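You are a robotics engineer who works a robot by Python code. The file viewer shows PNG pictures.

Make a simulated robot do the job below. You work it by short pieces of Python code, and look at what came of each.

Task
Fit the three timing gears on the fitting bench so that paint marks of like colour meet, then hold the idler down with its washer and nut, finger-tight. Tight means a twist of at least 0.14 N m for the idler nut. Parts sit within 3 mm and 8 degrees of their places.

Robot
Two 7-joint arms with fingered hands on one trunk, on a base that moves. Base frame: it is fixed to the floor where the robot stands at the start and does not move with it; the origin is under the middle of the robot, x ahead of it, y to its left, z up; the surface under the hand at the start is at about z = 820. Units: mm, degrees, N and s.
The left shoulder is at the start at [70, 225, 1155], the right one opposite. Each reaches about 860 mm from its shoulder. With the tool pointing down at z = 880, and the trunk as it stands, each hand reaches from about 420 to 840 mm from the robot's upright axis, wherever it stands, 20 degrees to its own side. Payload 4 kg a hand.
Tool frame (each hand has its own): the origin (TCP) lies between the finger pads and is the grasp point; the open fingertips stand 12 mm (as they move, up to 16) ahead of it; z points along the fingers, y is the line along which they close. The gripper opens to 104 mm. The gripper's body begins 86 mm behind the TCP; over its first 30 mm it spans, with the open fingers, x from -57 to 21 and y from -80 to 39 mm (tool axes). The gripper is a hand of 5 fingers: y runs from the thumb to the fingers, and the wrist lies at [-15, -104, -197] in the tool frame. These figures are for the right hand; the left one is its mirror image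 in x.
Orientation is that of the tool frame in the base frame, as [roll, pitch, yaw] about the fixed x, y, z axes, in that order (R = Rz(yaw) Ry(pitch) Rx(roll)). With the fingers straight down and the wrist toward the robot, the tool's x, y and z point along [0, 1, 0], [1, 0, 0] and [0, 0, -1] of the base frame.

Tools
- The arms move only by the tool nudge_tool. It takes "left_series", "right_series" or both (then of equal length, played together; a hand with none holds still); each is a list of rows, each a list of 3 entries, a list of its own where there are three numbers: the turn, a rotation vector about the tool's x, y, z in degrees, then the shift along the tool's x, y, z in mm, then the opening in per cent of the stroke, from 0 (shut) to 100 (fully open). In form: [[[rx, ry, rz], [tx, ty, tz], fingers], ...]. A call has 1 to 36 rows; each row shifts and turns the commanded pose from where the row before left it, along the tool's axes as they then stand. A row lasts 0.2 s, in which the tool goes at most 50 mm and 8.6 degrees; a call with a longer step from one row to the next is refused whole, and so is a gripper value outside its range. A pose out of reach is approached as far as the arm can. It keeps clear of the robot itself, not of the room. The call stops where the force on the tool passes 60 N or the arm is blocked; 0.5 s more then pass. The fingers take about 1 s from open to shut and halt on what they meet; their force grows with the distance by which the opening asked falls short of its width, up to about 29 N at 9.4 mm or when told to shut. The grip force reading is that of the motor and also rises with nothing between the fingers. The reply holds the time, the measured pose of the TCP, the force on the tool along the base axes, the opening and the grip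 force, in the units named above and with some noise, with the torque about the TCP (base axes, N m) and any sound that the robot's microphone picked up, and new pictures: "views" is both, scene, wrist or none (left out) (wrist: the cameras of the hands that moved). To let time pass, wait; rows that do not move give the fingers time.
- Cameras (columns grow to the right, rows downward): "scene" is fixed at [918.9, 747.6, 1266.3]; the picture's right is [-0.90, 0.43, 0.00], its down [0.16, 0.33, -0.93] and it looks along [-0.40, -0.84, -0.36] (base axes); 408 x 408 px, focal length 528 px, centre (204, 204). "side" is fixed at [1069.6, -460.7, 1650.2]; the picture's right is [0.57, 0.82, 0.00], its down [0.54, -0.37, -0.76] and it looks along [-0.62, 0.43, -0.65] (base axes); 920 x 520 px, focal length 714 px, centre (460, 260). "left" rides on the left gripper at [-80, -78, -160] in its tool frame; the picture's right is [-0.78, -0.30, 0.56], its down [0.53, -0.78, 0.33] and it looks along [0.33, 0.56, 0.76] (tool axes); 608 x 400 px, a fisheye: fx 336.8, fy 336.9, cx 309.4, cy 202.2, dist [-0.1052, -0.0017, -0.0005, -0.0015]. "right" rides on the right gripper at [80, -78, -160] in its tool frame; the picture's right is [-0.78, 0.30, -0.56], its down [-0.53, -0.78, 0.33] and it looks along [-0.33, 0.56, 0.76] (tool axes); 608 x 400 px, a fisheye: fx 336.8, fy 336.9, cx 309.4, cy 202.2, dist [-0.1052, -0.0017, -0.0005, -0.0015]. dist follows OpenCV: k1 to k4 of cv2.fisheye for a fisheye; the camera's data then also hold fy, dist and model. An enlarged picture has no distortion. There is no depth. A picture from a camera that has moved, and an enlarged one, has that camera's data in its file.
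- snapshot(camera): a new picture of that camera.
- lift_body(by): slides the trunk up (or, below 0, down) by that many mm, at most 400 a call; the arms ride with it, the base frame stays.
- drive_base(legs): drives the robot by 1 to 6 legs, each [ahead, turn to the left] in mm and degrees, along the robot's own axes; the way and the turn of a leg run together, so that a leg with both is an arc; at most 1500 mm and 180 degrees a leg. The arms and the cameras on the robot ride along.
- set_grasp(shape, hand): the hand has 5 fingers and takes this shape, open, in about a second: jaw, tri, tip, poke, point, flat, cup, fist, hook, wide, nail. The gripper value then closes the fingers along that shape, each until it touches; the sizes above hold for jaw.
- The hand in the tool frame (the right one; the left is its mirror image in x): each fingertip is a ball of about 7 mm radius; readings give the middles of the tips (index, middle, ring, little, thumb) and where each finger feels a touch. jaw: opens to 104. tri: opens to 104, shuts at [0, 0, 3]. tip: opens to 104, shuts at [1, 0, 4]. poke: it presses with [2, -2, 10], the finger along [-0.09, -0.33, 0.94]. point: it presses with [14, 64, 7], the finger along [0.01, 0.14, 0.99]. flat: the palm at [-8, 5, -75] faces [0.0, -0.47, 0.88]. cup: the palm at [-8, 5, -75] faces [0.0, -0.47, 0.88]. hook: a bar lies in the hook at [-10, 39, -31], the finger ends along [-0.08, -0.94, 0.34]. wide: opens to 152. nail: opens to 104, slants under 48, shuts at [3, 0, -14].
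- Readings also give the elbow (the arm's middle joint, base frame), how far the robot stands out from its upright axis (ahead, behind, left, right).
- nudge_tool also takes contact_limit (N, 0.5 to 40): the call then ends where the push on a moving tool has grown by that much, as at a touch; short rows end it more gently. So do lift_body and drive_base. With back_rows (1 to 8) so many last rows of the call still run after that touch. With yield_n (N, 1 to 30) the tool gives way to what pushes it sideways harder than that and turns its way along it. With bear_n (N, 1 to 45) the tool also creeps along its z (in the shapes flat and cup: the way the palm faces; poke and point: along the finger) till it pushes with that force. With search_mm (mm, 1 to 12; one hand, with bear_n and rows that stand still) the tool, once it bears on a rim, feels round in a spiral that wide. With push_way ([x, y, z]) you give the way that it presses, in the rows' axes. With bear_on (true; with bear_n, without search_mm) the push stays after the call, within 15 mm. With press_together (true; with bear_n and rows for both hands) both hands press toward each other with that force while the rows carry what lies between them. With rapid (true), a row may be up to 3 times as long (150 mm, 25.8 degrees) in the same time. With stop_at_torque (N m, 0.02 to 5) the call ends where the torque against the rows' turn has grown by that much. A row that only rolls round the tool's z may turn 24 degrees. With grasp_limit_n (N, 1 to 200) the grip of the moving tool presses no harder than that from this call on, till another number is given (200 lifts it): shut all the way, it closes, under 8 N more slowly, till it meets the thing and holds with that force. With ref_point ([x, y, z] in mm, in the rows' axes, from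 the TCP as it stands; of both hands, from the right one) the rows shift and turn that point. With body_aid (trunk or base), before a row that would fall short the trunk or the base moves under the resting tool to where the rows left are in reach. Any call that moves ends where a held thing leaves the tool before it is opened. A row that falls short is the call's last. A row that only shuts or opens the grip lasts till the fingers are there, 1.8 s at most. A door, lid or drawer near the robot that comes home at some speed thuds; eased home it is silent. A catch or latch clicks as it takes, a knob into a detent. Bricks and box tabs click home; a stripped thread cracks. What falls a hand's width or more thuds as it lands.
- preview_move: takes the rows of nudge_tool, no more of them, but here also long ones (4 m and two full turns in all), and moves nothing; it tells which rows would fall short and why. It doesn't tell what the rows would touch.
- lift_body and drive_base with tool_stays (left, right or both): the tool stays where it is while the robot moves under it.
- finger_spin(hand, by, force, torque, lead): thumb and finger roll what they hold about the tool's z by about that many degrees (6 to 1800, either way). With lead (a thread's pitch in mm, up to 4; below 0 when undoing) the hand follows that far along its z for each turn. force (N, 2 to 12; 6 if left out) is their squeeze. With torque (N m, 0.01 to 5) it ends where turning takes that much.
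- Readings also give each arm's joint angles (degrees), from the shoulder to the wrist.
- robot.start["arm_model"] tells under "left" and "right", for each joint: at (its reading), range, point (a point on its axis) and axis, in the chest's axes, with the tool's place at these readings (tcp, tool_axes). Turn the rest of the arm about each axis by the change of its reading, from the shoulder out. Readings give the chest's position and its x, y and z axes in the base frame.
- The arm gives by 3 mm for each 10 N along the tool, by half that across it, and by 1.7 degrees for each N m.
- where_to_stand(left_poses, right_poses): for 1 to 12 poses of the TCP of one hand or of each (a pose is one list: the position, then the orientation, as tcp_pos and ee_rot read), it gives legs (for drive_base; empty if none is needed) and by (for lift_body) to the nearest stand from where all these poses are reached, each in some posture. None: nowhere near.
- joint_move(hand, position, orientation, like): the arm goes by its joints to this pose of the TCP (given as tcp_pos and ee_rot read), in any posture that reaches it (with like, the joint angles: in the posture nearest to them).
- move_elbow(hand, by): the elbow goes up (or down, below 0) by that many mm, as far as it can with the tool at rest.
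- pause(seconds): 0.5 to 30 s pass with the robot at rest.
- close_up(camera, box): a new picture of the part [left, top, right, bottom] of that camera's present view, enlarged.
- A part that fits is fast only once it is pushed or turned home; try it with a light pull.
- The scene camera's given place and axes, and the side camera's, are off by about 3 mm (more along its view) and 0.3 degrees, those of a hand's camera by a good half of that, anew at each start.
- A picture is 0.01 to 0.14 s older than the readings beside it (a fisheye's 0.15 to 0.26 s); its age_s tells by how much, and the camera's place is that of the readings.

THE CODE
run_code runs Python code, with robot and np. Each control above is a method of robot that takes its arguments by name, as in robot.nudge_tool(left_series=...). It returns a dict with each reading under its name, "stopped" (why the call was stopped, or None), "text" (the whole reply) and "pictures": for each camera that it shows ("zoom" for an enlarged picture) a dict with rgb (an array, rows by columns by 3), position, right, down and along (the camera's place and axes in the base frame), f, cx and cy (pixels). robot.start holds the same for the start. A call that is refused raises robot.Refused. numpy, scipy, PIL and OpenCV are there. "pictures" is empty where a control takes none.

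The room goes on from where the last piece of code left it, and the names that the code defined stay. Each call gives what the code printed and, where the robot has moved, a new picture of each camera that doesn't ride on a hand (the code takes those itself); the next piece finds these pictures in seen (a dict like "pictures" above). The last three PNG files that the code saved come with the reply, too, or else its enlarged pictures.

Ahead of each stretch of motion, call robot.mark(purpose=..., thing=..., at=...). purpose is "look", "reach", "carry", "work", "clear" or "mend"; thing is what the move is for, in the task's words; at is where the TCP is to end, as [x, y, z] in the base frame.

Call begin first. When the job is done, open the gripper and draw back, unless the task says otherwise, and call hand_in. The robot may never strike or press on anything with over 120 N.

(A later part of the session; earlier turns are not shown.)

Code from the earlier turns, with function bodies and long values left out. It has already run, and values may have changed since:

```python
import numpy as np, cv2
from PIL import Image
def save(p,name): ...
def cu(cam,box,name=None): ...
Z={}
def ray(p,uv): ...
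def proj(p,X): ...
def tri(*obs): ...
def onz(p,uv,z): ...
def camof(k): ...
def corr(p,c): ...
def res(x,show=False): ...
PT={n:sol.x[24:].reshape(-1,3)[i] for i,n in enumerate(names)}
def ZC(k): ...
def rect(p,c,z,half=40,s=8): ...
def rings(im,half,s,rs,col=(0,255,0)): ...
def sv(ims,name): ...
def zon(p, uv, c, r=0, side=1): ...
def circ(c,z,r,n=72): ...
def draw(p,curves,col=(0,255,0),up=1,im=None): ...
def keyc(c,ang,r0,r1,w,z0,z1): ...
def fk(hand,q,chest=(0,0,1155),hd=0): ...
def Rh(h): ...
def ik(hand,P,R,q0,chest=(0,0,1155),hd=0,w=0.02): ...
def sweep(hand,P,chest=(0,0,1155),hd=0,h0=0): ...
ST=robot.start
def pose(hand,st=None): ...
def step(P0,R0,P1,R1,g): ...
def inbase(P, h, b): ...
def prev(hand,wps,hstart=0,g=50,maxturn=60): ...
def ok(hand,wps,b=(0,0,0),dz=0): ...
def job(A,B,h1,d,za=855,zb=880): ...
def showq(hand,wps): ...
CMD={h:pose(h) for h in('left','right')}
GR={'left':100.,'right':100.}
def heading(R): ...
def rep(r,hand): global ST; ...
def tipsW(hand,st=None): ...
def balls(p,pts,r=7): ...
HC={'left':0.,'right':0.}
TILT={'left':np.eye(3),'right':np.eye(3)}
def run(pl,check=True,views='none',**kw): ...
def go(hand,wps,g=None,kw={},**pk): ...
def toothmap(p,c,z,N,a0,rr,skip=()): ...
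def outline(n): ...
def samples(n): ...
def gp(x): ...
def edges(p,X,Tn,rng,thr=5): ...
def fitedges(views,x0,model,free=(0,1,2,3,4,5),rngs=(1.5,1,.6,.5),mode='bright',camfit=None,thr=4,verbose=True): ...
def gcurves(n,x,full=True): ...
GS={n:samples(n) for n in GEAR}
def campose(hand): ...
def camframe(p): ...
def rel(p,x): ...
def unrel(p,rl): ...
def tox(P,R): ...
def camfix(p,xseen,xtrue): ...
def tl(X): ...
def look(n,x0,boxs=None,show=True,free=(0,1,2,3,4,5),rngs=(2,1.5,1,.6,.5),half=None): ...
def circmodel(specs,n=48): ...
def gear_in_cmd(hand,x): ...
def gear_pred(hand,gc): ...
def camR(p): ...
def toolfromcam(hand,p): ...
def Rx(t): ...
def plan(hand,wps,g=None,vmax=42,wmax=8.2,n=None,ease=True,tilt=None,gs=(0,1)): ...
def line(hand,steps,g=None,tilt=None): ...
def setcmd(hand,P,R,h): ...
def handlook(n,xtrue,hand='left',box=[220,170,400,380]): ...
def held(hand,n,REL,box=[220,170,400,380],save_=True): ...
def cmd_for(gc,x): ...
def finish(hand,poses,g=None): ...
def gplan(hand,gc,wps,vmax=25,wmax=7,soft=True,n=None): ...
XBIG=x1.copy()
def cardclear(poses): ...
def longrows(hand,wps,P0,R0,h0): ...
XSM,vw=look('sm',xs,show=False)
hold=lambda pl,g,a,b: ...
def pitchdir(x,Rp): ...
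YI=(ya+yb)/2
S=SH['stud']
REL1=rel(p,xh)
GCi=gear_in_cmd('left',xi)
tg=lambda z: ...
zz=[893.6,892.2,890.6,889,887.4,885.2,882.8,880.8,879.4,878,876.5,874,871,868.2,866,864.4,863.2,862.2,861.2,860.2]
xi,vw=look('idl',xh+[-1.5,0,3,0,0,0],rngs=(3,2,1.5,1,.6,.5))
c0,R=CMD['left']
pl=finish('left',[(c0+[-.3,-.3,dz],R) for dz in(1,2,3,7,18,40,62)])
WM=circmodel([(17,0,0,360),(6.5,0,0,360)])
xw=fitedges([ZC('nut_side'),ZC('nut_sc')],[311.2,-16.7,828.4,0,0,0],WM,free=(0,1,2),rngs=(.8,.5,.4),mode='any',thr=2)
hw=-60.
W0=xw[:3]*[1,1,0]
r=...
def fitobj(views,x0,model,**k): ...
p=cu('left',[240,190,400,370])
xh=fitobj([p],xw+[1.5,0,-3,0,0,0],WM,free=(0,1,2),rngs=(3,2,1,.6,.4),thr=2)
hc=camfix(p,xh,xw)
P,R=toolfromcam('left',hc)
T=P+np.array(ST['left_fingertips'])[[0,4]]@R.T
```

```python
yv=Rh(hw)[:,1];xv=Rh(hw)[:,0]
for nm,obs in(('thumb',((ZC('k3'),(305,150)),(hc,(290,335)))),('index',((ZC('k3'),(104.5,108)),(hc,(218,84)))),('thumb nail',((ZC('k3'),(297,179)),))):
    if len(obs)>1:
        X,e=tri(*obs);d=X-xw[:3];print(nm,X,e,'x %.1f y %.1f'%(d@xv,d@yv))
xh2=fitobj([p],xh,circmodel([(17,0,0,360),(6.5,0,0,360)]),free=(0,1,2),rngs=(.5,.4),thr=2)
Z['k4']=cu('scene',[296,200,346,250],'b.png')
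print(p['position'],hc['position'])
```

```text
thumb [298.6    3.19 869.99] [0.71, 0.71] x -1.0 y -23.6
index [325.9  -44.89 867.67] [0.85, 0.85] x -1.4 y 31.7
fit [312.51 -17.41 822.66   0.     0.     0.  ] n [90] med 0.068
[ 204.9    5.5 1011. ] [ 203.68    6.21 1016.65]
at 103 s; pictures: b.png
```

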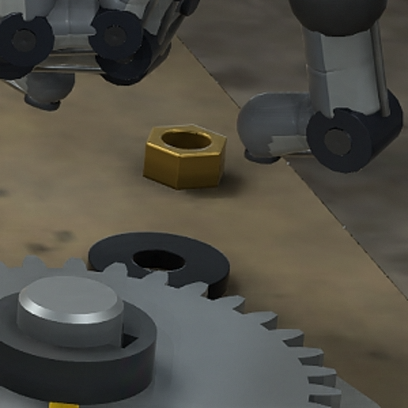

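```python
W1=W0-yv*3.7+xv*1.2
robot.mark(purpose='reach',thing='idler washer',at=[W1[0],W1[1],816])
r=run({'left':line('left',[([W1[0],W1[1],z],hw) for z in(848,841,834,828,823.5,820.5)])},contact_limit=3)
Z['k3']=cu('scene',[290,205,345,260]);Image.fromarray(draw(ZC('k3'),[],up=2)).save('b.png')
p=cu('left',[240,190,400,370],'c.png');Z['k2']=cu('side',[380,265,460,320],'a.png')
```

```text
t 105.2 stop: None | tcp [312.8 -13.3 816.6] h -59.80 tilt [0.02 0.36] F [-0.1, -0.7, -0.6] T [0.01, 0.0, 0.01] w 44.0 g 0.0
   tips [[-1.0, 28.6, -13.8], [9.5, -4.6, -46.6], [24.5, -7.6, -55.9], [36.2, -9.4, -62.5], [-1.4, -29.1, -15.0]] q [49.6, 33.2, -84.1, 134.8, 31.6, -71.3, 38.1]
   left joints allow a turn about the tool's z of : [230.0, -50.0]
   cmd [310.47 -12.9  820.5 ] -60.0
at 105 s; pictures: scene, side, b.png, c.png, a.png
```

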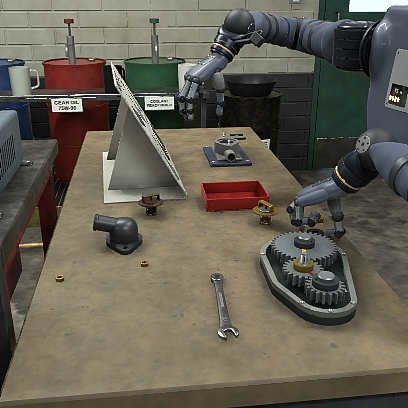

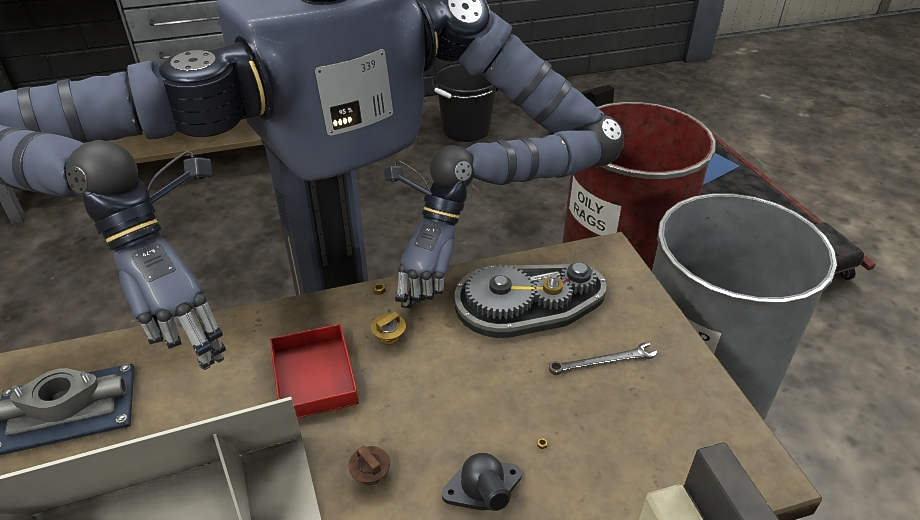

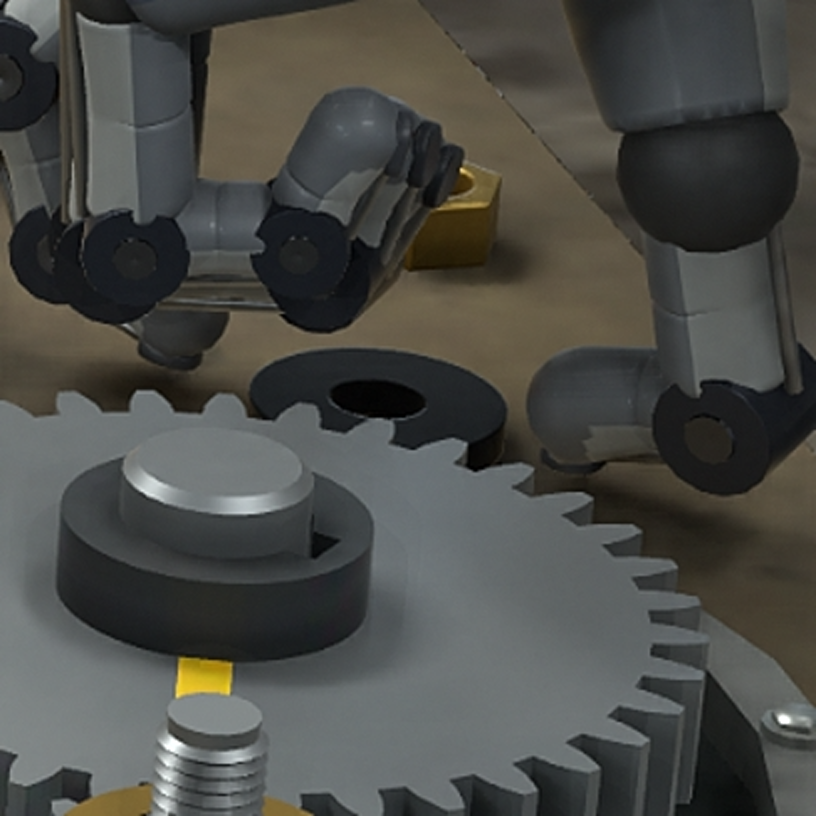

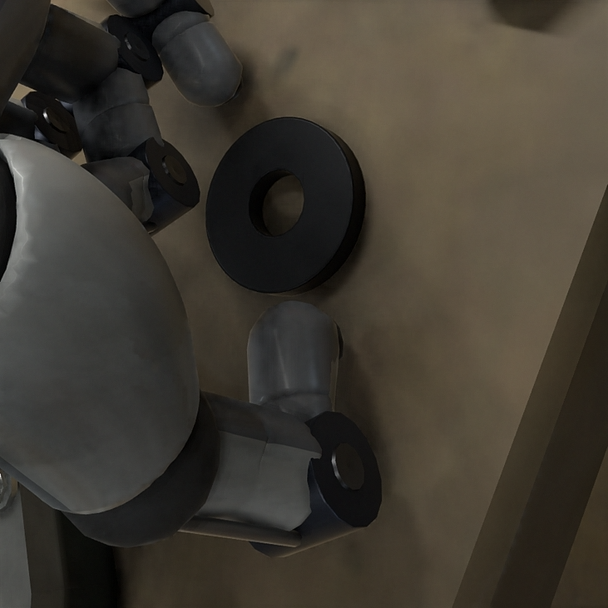

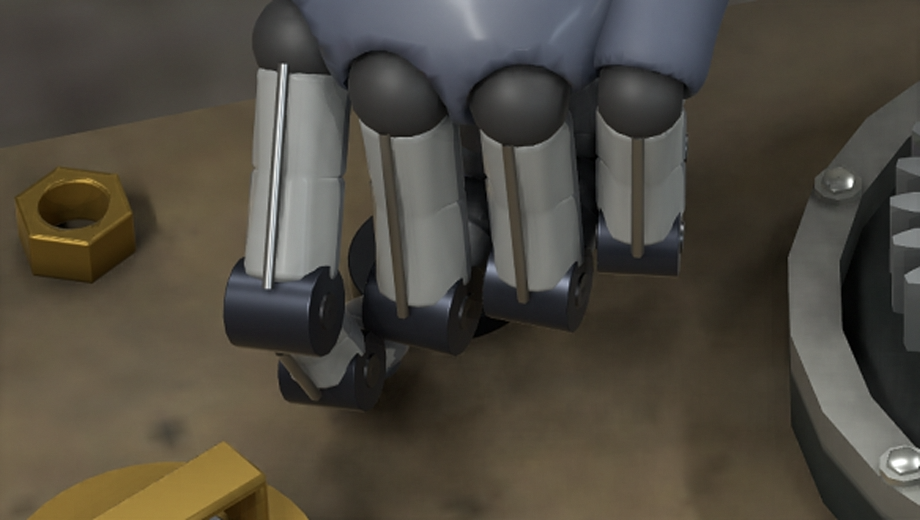

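```python
still=lambda g,n:[[[0,0,0],[0,0,0],g]]*n
z0=ST['left_tcp_pos'][2]
r=robot.nudge_tool(left_series=still(42,6),bear_n=3);rep(r,'left')
r=robot.nudge_tool(left_series=still(0,2),bear_n=3,grasp_limit_n=5);rep(r,'left');GR['left']=0.
P,R=CMD['left'];CMD['left']=(np.array([P[0],P[1],820.5+ST['left_tcp_pos'][2]-z0-0.5]),R)
Z['k3']=cu('scene',[290,205,345,260]);Image.fromarray(draw(ZC('k3'),[],up=2)).save('b.png')
p=cu('left',[240,190,400,370],'c.png')
```

```text
t 106.9 stop: None | tcp [313.4 -15.1 812.9] h -59.70 tilt [0.26 0.15] F [1.6, -0.6, 4.3] T [-0.02, 0.01, 0.0] w 44.0 g 0.0
   tips [[-1.0, 28.6, -13.8], [9.5, -4.6, -46.6], [24.5, -7.6, -55.9], [36.2, -9.4, -62.5], [-0.6, -30.4, -15.2]] q [49.0, 33.3, -84.4, 134.4, 30.8, -70.6, 37.8]
   left_mean force : [0.2, -0.05, 1.71]
   left_touch : [[-5.1, 25.1, -6.8], None, None, None, [1.5, -23.7, -7.3]]
   right_mean force : [0.2, -0.17, 0.01]
   left joints allow a turn about the tool's z of : [230.0, -50.0]
t 107.8 stop: None | tcp [310.4 -15.2 813.8] h -59.80 tilt [0.07 0.27] F [0.1, 0.7, 2.5] T [-0.01, -0.01, 0.0] w 31.0 g 5.2
   tips [[-2.3, 20.3, -14.1], [9.5, -4.6, -46.6], [24.5, -7.6, -55.9], [36.2, -9.4, -62.5], [-0.8, -26.6, -14.7]] q [49.0, 33.2, -84.4, 134.4, 30.8, -70.8, 37.9]
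   left_mean force : [0.29, -0.95, 3.05]
   left_touch : [[-5.0, 15.9, -7.7], None, None, None, [-1.5, -18.8, -11.6]]
   right_mean force : [-0.09, -0.28, 0.01]
   left joints allow a turn about the tool's z of : [230.0, -50.0]
at 108 s; pictures: scene, side, b.png, c.png
```

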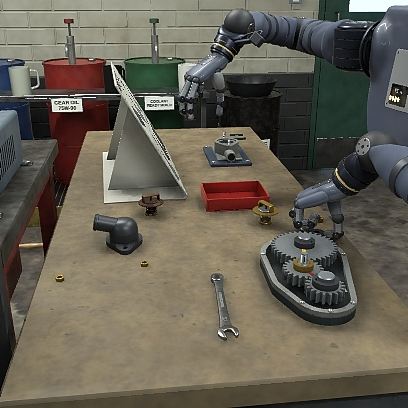

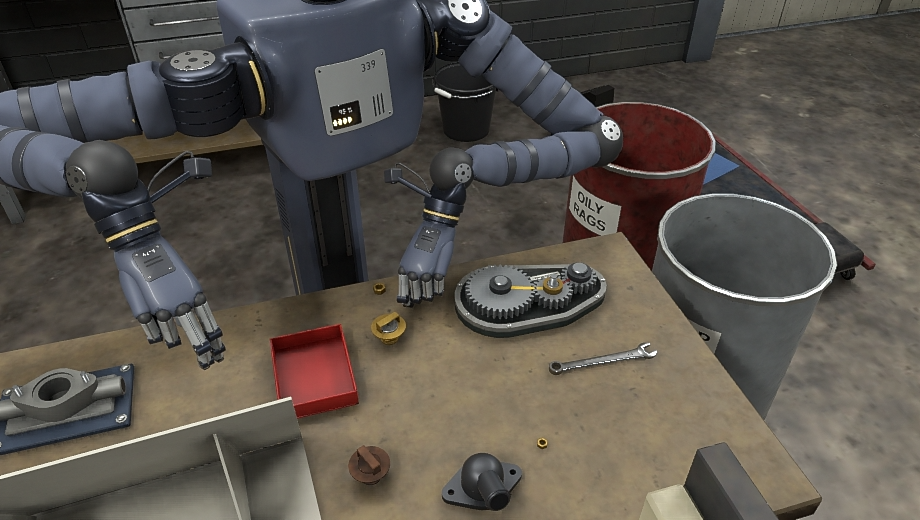

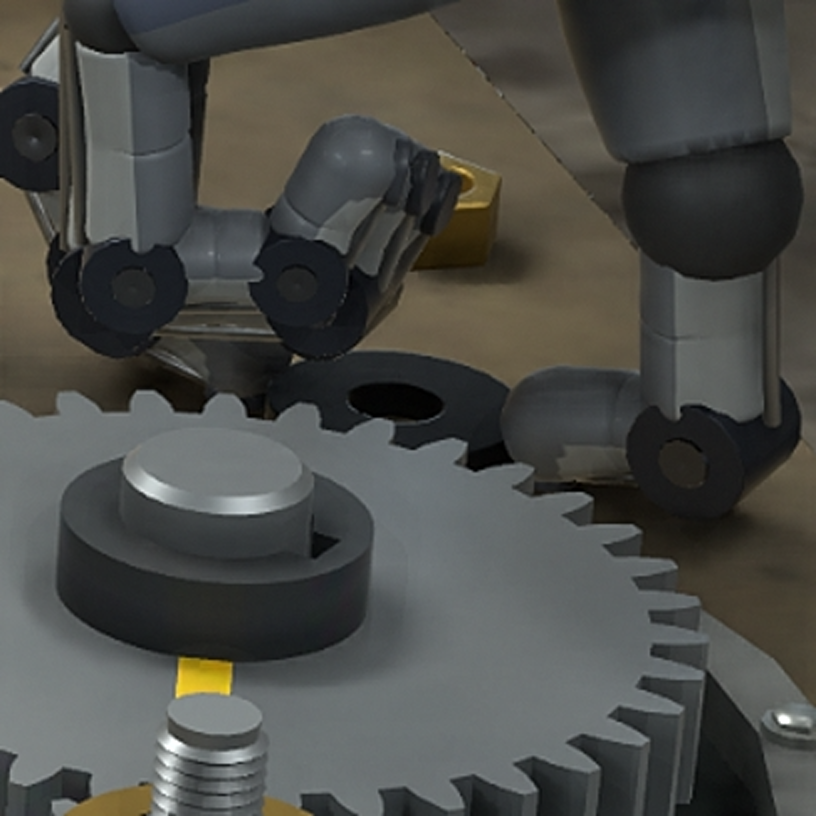

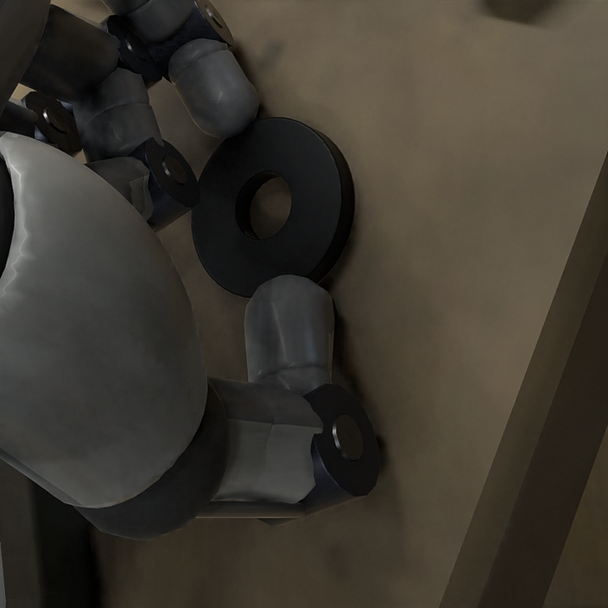

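```python
c0=CMD['left'][0]
robot.mark(purpose='carry',thing='idler washer',at=[c0[0],c0[1],c0[2]+24])
r=run({'left':line('left',[(c0+[0,0,dz],hw) for dz in(8,16,24)])})
Z['k3']=cu('scene',[290,200,345,255]);Image.fromarray(draw(ZC('k3'),[],up=2)).save('b.png')
p=cu('left',[240,190,400,370],'c.png');Z['k2']=cu('side',[380,260,460,315],'a.png')
```

```text
t 108.9 stop: None | tcp [310.9 -13.9 835.2] h -59.80 tilt [0.11 0.41] F [-0.9, 0.6, 1.1] T [-0.01, 0.0, -0.01] w 27.5 g 5.3
   tips [[-2.0, 20.8, -13.7], [9.3, -3.9, -56.3], [25.0, -6.6, -62.4], [35.9, -6.3, -68.6], [-1.4, -22.9, -15.4]] q [51.2, 32.8, -82.3, 136.7, 34.3, -73.9, 38.6]
   left_touch : [[-1.0, 15.7, -6.8], None, None, None, [-0.2, -17.1, -6.4]]
   left joints allow a turn about the tool's z of : [230.0, -50.0]
   cmd [310.47 -12.9  841.2 ] -60.0
at 109 s; pictures: scene, side, b.png, c.png, a.png
```

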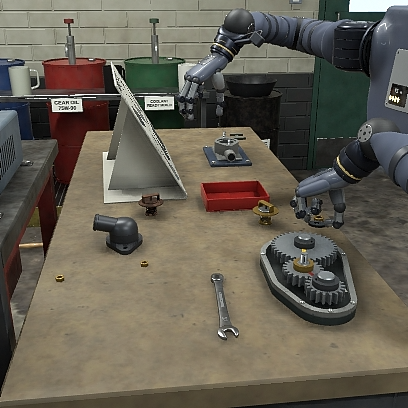

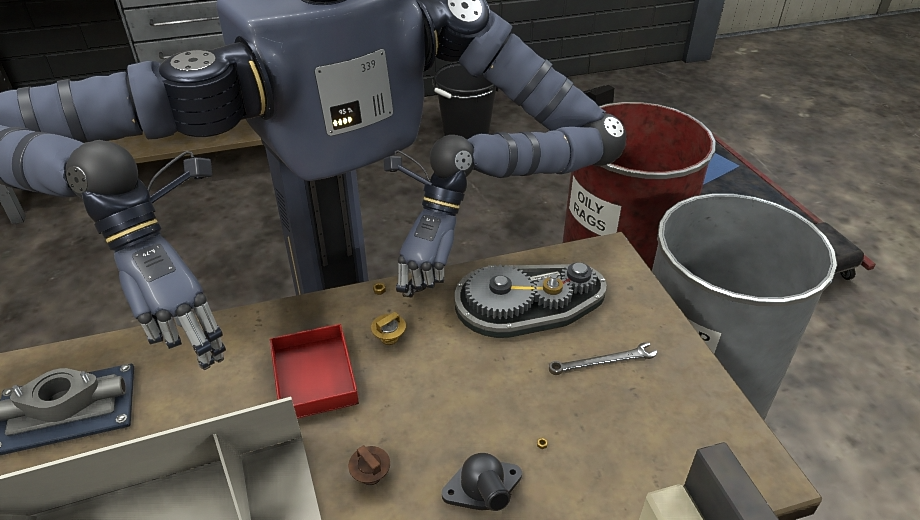

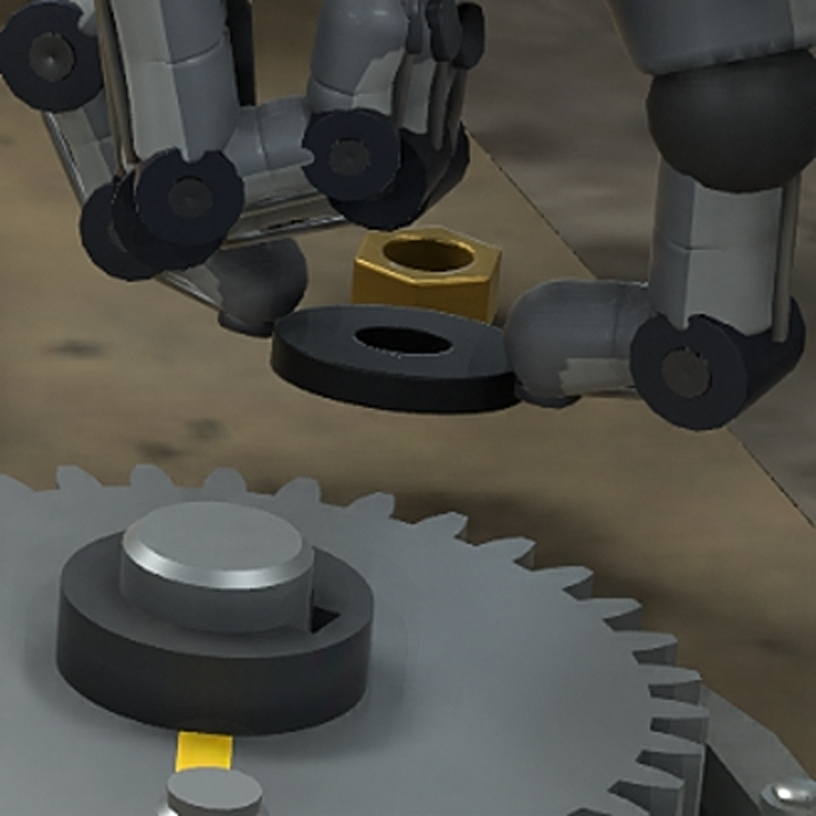

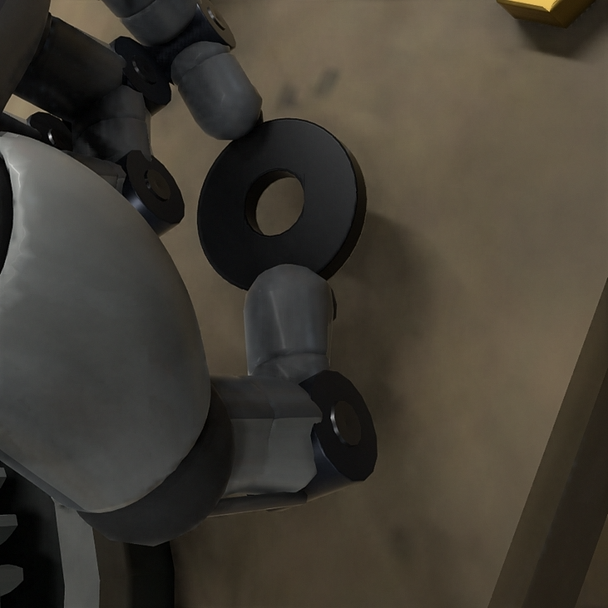

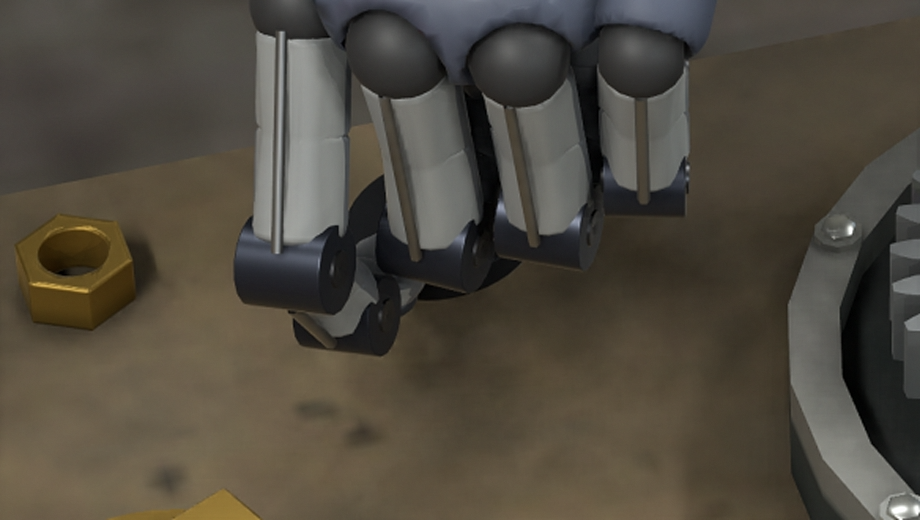

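```python
XBIG,_=look('big',XBIG,show=False);XSM,_=look('sm',XSM,show=False);XI,_=look('idl',xi,show=False)
def wcurves(x,ro=17,ri=6.5,t=5):
    P,R=gp(x);return [c@R.T+P for c in(circ([0,0],0,ro),circ([0,0],0,ri),circ([0,0],-t,ro))]
def ringmodel(x,views,ro=17,ri=6.5,t=5):
    # top circles, plus the bottom arcs seen by the first view
    P,R=gp(x);d=R.T@(views[0]['position']-P);a=np.degrees(np.arctan2(d[1],d[0]))
    return circmodel([(ro,0,0,360),(ri,0,0,360),(ro,-t,a-70,a+70)])
def fitring(views,x0,**k):
    x=np.array(x0,float)
    for rg in((2,1.2),(.8,.5),(.4,.3)):
        x=fitedges(views,x,ringmodel(x,views),free=(0,1,2,3,4),rngs=rg,mode='any',thr=2,verbose=rg[0]<.5)
    return x
# scene alone and hand camera alone, then shift the hand camera
pw=dict(p);pw['position']=p['position']+[-1.0,0.7,4.0]
xw1=fitring([pw],[310.5,-14,848,4,-6,0]);Image.fromarray(draw(pw,wcurves(xw1))).save('c.png')
xw2=fitring([ZC('k3')],xw1);Image.fromarray(draw(ZC('k3'),wcurves(xw2),up=2)).save('b.png')
```

```text
fit [409.96  79.81 863.19  -0.04   0.03  52.62] n [337, 342] med 0.043
fit [460.64 204.39 863.08  -0.03   0.05 -91.11] n [134, 128] med 0.038
fit [460.23 147.69 863.09  -0.07   0.03  90.75] n [180, 151] med 0.033
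fit [309.03 -14.2  847.04   5.36  -4.94   0.  ] n [124] med 0.03
fit [305.48 -20.85 845.11   5.2   -5.48   0.  ] n [134] med 0.053
at 109 s; pictures: c.png, b.png
```

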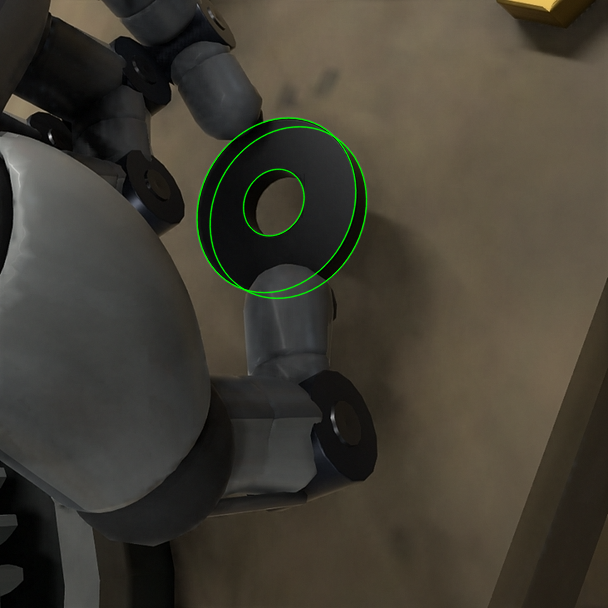

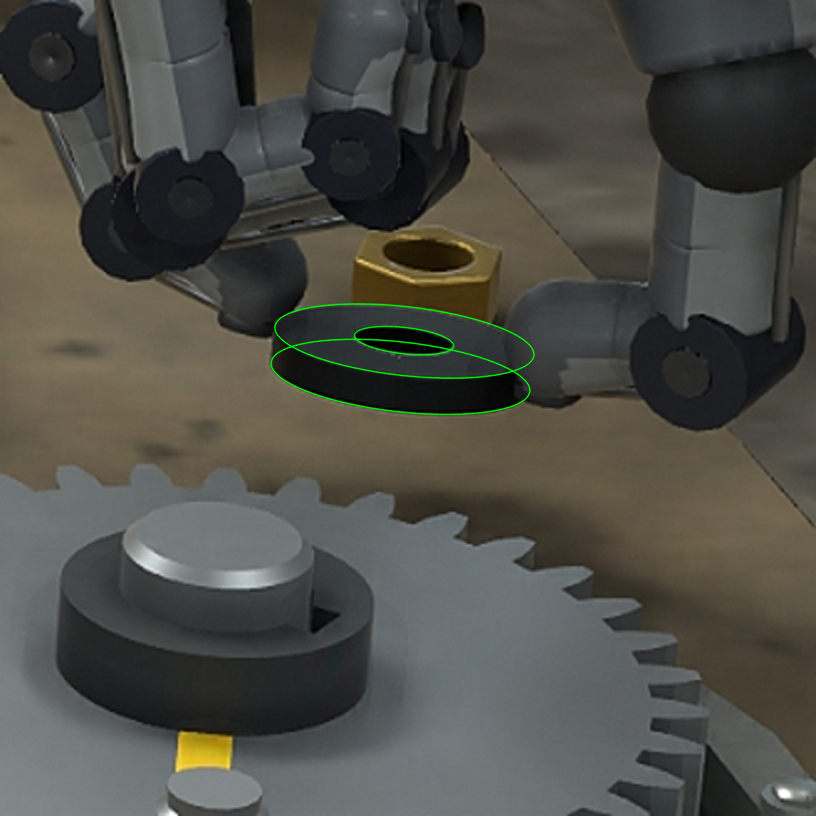

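```python
xw=np.array([309.6,-15.3,847.7,5.3,-5.2,0]);RELW=rel(pw,xw1);GCw=gear_in_cmd('left',xw)
pl=gplan('left',GCw,[[318,-5,895,4,-4,1],[400,85,918,1,-1,6],[S[0]-3,S[1]-3,912,0,0,10],[S[0],S[1],900,0,0,10]],vmax=26,wmax=5)
print(len(pl['rows']),[tuple(int(v) for v in P) for P,R in pl['poses']])
robot.mark(purpose='carry',thing='idler washer',at=pl['end'][0].tolist())
r=run({'left':pl})
def handref(box=[230,150,470,400]):
    # hand picture, with its pose corrected on the fitted gears
    q=cu('left',box);x=fitedges([q],XBIG+[1.5,0,-3.5,0,0,0],GS['big'],rngs=(3,2,1.5,1,.6,.5));return q,x
q,xq=handref();p=cu('left',[260,200,400,350]);pc=camfix(p,xq,XBIG)
xw1=fitring([pc],unrel(pc,RELW));print('pred',gear_pred('left',GCw))
Z['k3']=cu('scene',[283,228,328,273]);Z['k2']=cu('side',[522,250,590,300])
xw2=fitring([pc,ZC('k3')],xw1)
st=[circ(S,889.5,4.5),circ(S,873.2,8.5),circ(XI,873.1,16)]
Image.fromarray(draw(pc,wcurves(xw2)+st)).save('c.png');Image.fromarray(draw(ZC('k3'),wcurves(xw2)+st,up=2)).save('b.png');Image.fromarray(draw(ZC('k2'),wcurves(xw2)+st)).save('a.png')
```

```text
14 [(310, -12, 847), (311, -11, 859), (315, -7, 878), (326, 5, 894), (341, 23, 901), (358, 41, 906), (374, 59, 909), (391, 77, 911), (408, 95, 911), (425, 113, 910), (442, 130, 908), (454, 143, 906), (459, 148, 898), (459, 149, 893)]
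t 112.1 stop: None | tcp [460.4 148.7 889. ] h -49.66 tilt [-3.97 -5.96] F [-0.5, 0.1, 0.0] T [0.02, -0.02, 0.0] w 27.5 g 5.0
   tips [[-2.0, 20.8, -13.7], [8.5, -2.8, -57.0], [25.2, -6.5, -63.1], [37.6, -6.0, -68.5], [-1.4, -22.9, -15.4]] q [56.7, 59.8, -64.5, 119.4, 76.4, -54.9, 7.1]
   left_touch : [[-1.3, 16.4, -7.2], None, None, None, [0.8, -16.2, -6.9]]
   left joints allow a turn about the tool's z of : [180.0, -150.0]
   cmd [459.9  149.06 893.25] -49.87587831240043
fit [411.29  79.54 857.76   0.01   0.19  52.67] n [208] med 0.011
fit [459.86 147.05 902.2    0.62  -1.05  10.02] n [123] med 0.033
pred [459.95 147.25 900.     0.    -0.    10.  ]
fit [460.49 146.99 901.03  -0.12  -2.13  10.02] n [123, 104] med 0.055
at 112 s; pictures: scene, side, c.png, b.png, a.png
```

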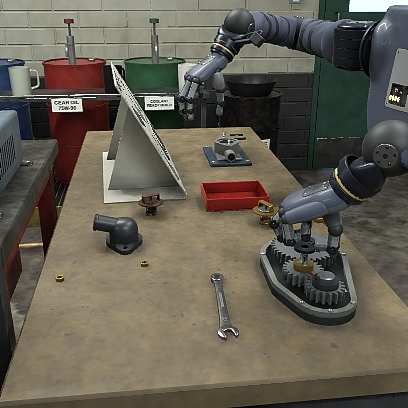

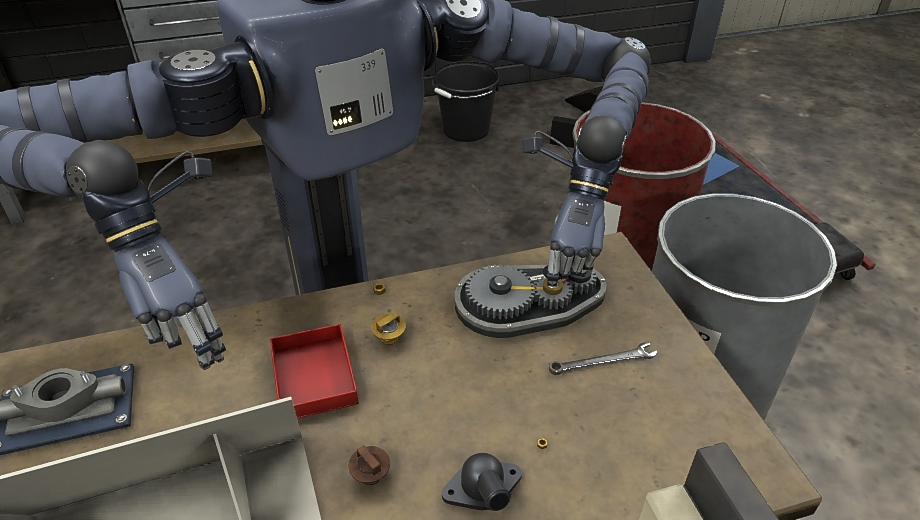

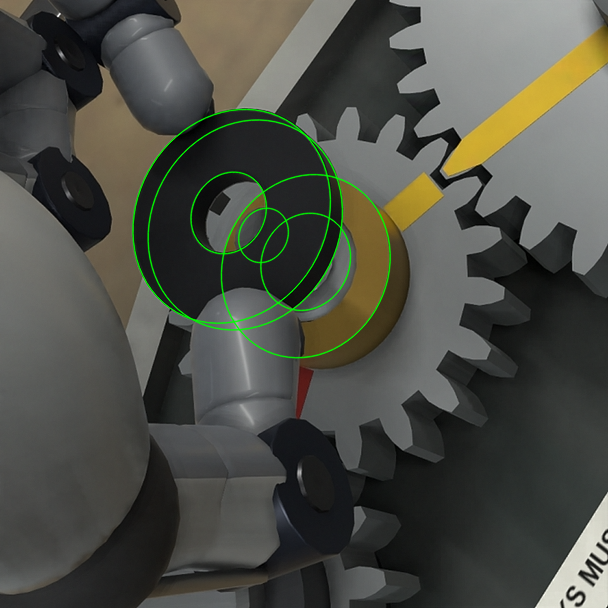

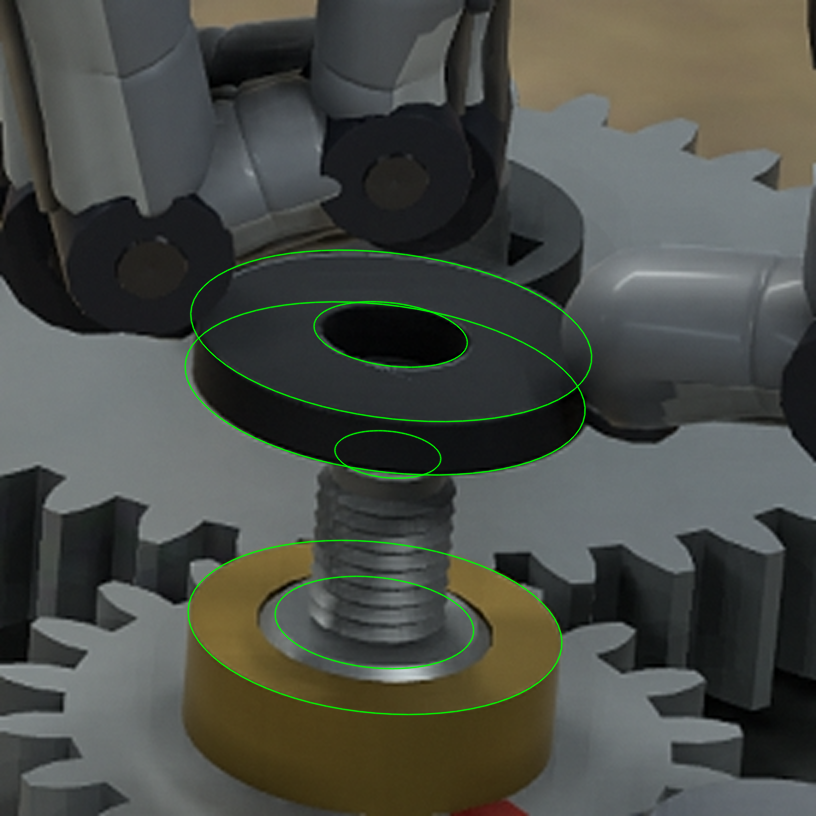

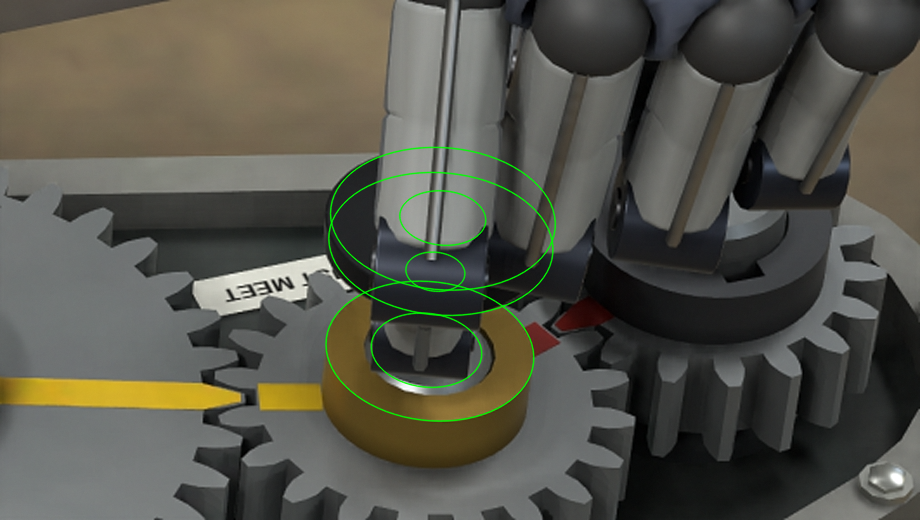

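```python
k2=ZC('k2');k2['mask']=lambda X,uv:uv[:,0]<372
x=np.array(xw2);x[3:5]=[.5,-1]
for rg in((1,.7),(.5,.4)):
    x=fitedges([ZC('k3'),k2],x,circmodel([(16.9,0,0,360),(6.5,0,0,360),(16.9,-5,-20,120),(16.9,-5,200,290)]),free=(0,1,2,3,4),rngs=rg,mode='any',thr=2)
Image.fromarray(draw(ZC('k3'),wcurves(x)+st,up=2)).save('b.png');Image.fromarray(draw(ZC('k2'),wcurves(x)+st)).save('a.png')
xw3=x
print(tri((ZC('sh_side'),(356,192)),(ZC('sh_sc1'),(159,205))))
xs_=fitedges([ZC('sh_side'),ZC('sh_sc1')],[459.8,147.3,889.4,0,0,0],circmodel([(4.7,0,0,360)]),free=(0,1,2),rngs=(.6,.4,.3),mode='any',thr=3)
```

```text
fit [459.66 146.54 900.51   0.46  -1.78  10.02] n [155, 55] med 0.063
fit [459.68 146.53 900.51   0.4   -1.87  10.02] n [152, 55] med 0.056
(array([459.74, 147.39, 889.41]), [0.11, 0.11])
fit [460.07 147.27 889.51   0.     0.     0.  ] n [43, 46] med 0.104
at 112 s; pictures: b.png, a.png
```

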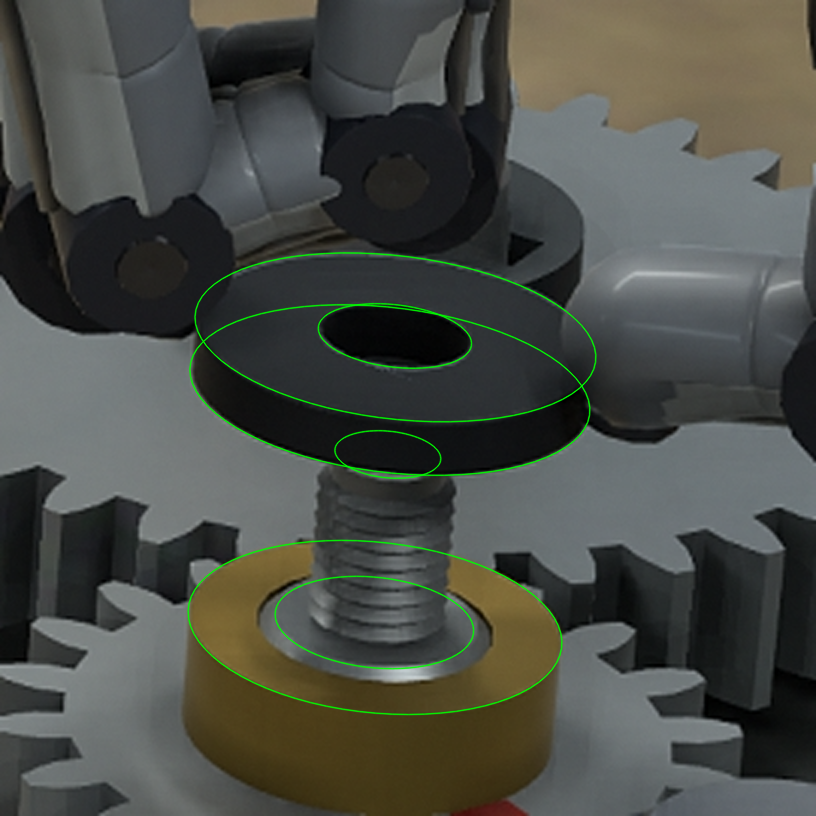

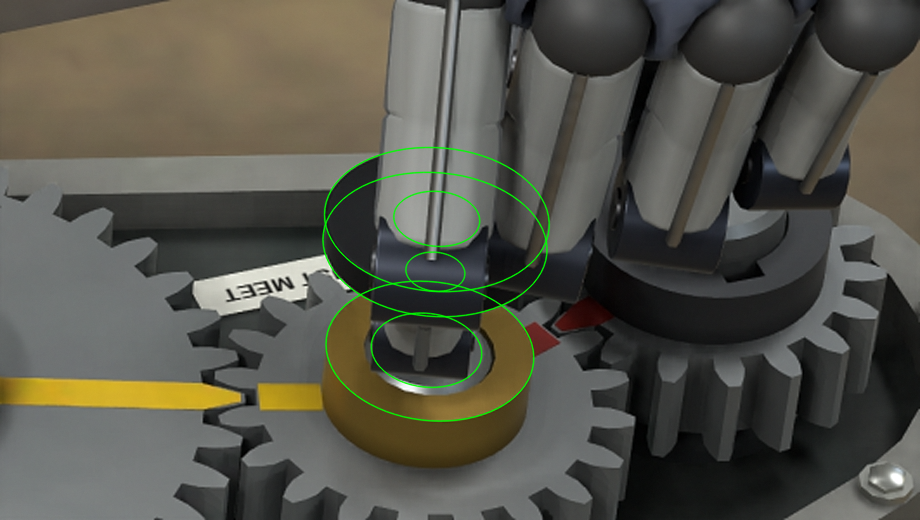

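```python
xw=np.array([459.75,146.7,900.5,0.4,-1.6,10]);GCw=gear_in_cmd('left',xw)
zz=[899.5,897.8,896,894.3,892.7,891,889,887,885,883.3,881.6,880,878.8,877.8]
pl=finish('left',[cmd_for(GCw,[S[0],S[1],z,0.2,-0.6,10]) for z in zz])
robot.mark(purpose='carry',thing='idler washer',at=pl['end'][0].tolist())
r=run({'left':pl},contact_limit=2.5)
Z['k3']=cu('scene',[283,235,328,280]);Z['k2']=cu('side',[522,255,590,305],'a.png');Image.fromarray(draw(ZC('k3'),[],up=2)).save('b.png');p=cu('left',[260,200,400,350],'c.png')
```

```text
t 115.3 stop: None | tcp [461.  148.4 866.6] h -49.80 tilt [-4.91 -6.08] F [1.1, 0.1, 1.9] T [0.0, 0.01, -0.01] w 27.6 g 4.3
   tips [[-3.2, 20.7, -14.3], [8.5, -2.8, -57.0], [24.4, -4.9, -63.7], [37.6, -6.0, -68.5], [-1.1, -23.8, -14.1]] q [54.5, 59.1, -65.5, 117.7, 75.4, -53.1, 5.9]
   left_touch : [[-0.8, 15.9, -7.7], None, None, None, [-0.1, -17.9, -6.6]]
   left joints allow a turn about the tool's z of : [180.0, -150.0]
   cmd [459.98 149.58 870.54] -49.84805624257578
at 115 s; pictures: scene, side, a.png, b.png, c.png
```

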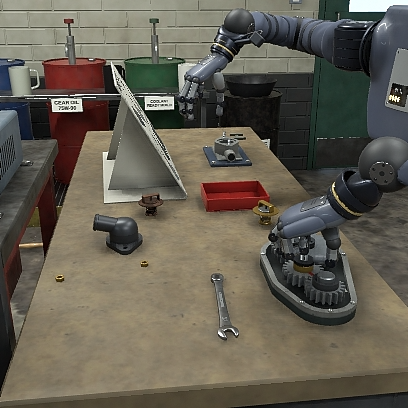

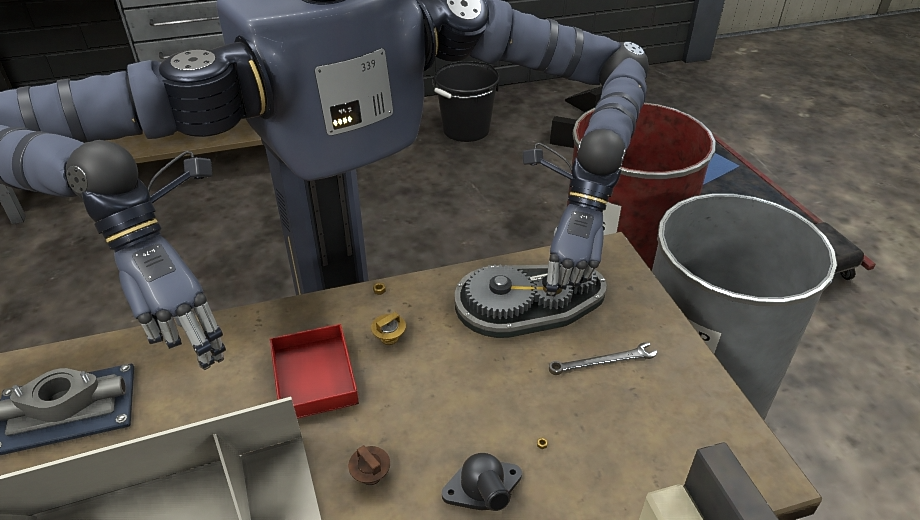

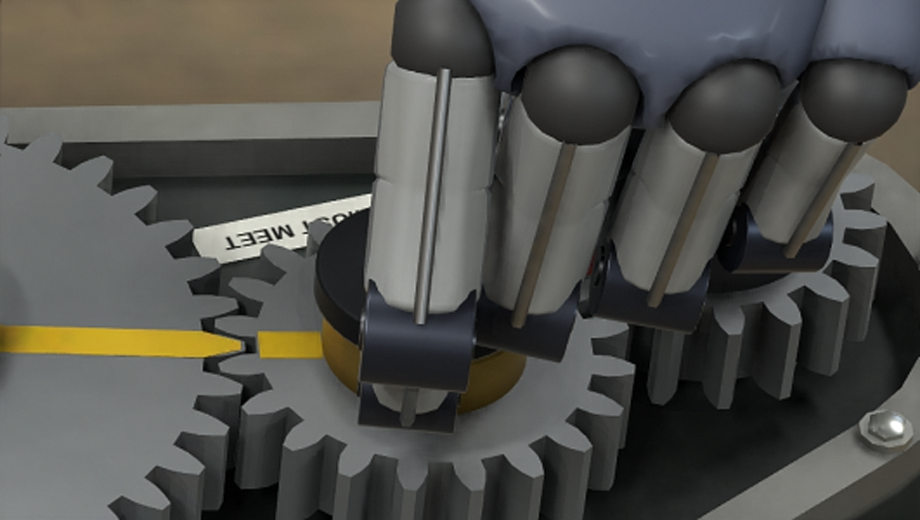

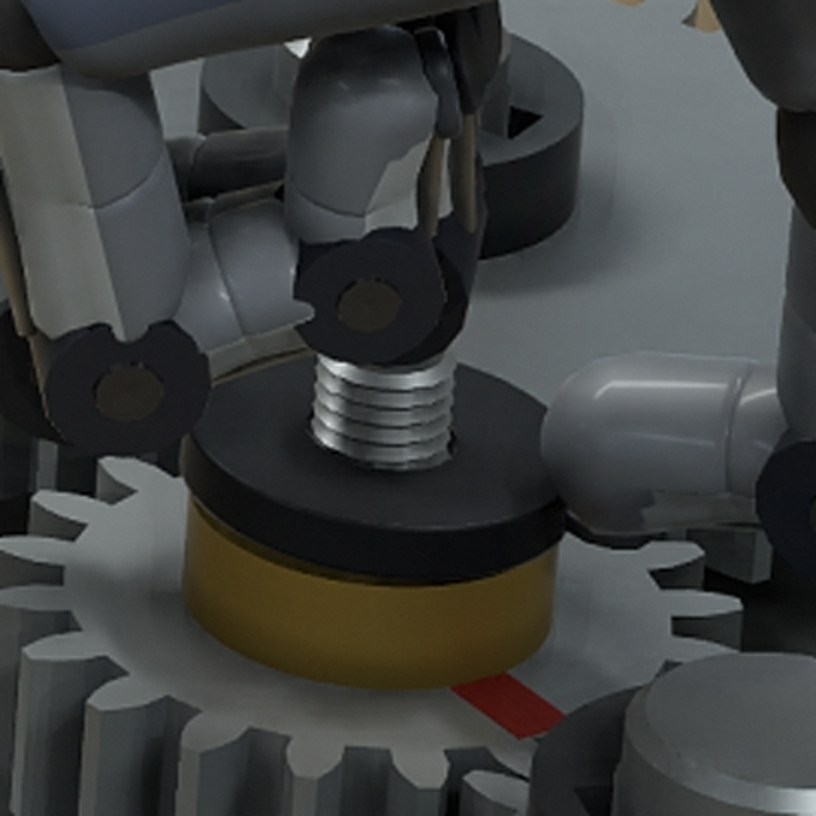

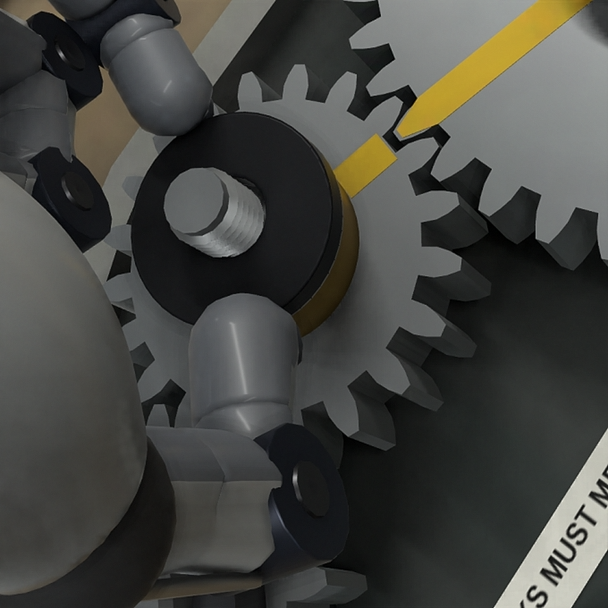

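```python
c0,R=CMD['left']
robot.mark(purpose='clear',thing='idler washer',at=[c0[0],c0[1],900])
pl=finish('left',[(c0+[0,0,dz],R) for dz in(0.5,1.5,3,12,28)])
for rw,g in zip(pl['rows'],(36,42,42,42,42)): rw[2]=g
pl['g']=42
hn=-45.25;NUT=np.array([266.9,-66.1,833.4]);xv,yv=Rh(hn)[:,0],Rh(hn)[:,1]
N0=NUT*[1,1,0]+xv*2.2-yv*2.0
sv_=(CMD['left'],HC['left'],TILT['left'],GR['left'])
CMD['left'],HC['left'],TILT['left'],GR['left']=pl['end'],pl['h'],pl['tilt'],42
p2=plan('left',[([420,100,912],-49),([300,-35,890],-46),([N0[0],N0[1],862],hn),([N0[0],N0[1],838],hn)],g=29,tilt=np.eye(3),vmax=34,gs=(.1,.7))
CMD['left'],HC['left'],TILT['left'],GR['left']=sv_
r=run({'left':pl})
robot.mark(purpose='reach',thing='idler nut',at=[N0[0],N0[1],838])
r=run({'left':p2})
def hexmodel(af=18.6,h=10,ri=6.2):
    m=[];t=[]
    for k in range(6):
        a=np.radians(60*k);n_=np.array([np.cos(a),np.sin(a),0]);tt=np.array([-np.sin(a),np.cos(a),0])
        for s_ in np.linspace(-4,4,7): m.append(n_*af/2+tt*s_);t.append(tt)
    return np.array(m),np.array(t)
def hexcurves(x,af=19,h=10):
    P,R=gp(x);a=np.radians(30+60*np.arange(7));c=np.stack([np.cos(a),np.sin(a),0*a],1)*af/np.sqrt(3)
    return [k@R.T+P for k in [c,c-[0,0,h],circ([0,0],0,6.3)]+[np.array([c[i],c[i]-[0,0,h]]) for i in range(6)]]
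XN=np.array([*NUT,0,0,hn])
Z['k3']=cu('scene',[295,190,350,245]);Z['k2']=cu('side',[345,255,420,305])
Image.fromarray(draw(ZC('k3'),hexcurves(XN),up=2)).save('b.png');Image.fromarray(draw(ZC('k2'),hexcurves(XN))).save('a.png')
p=cu('left',[250,200,400,350]);pw=dict(p);pw['position']=p['position']+[-1.0,0.7,4.5];Image.fromarray(draw(pw,hexcurves(XN))).save('c.png')
```

```text
t 117.4 stop: None | tcp [459.3 148.4 893.9] h -49.70 tilt [-4.83 -6.03] F [-0.8, 0.6, 0.0] T [-0.02, 0.0, 0.01] w 43.5 g 0.2
   tips [[-1.8, 29.5, -15.0], [8.8, -4.3, -48.0], [24.5, -7.2, -54.7], [35.8, -8.1, -62.4], [-1.3, -29.6, -15.1]] q [57.0, 59.6, -63.7, 119.1, 78.0, -56.3, 7.0]
   left joints allow a turn about the tool's z of : [180.0, -150.0]
   cmd [459.98 149.58 898.54] -49.84805624257578
t 120.3 stop: None | tcp [268.3 -64.1 833.1] h -45.10 tilt [0.14 0.14] F [0.3, -0.5, -0.3] T [-0.01, 0.0, -0.01] w 30.7 g 0.0
   tips [[-2.3, 22.8, -13.8], [8.8, -4.3, -48.0], [25.0, -6.6, -55.2], [36.8, -7.9, -62.4], [-2.3, -23.3, -14.5]] q [50.2, 16.0, -92.1, 136.6, 18.5, -93.1, 63.6]
   left joints allow a turn about the tool's z of : [250.0, -10.0]
   cmd [267.05 -63.13 838.  ] -45.25
at 120 s; pictures: scene, side, b.png, a.png, c.png
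```

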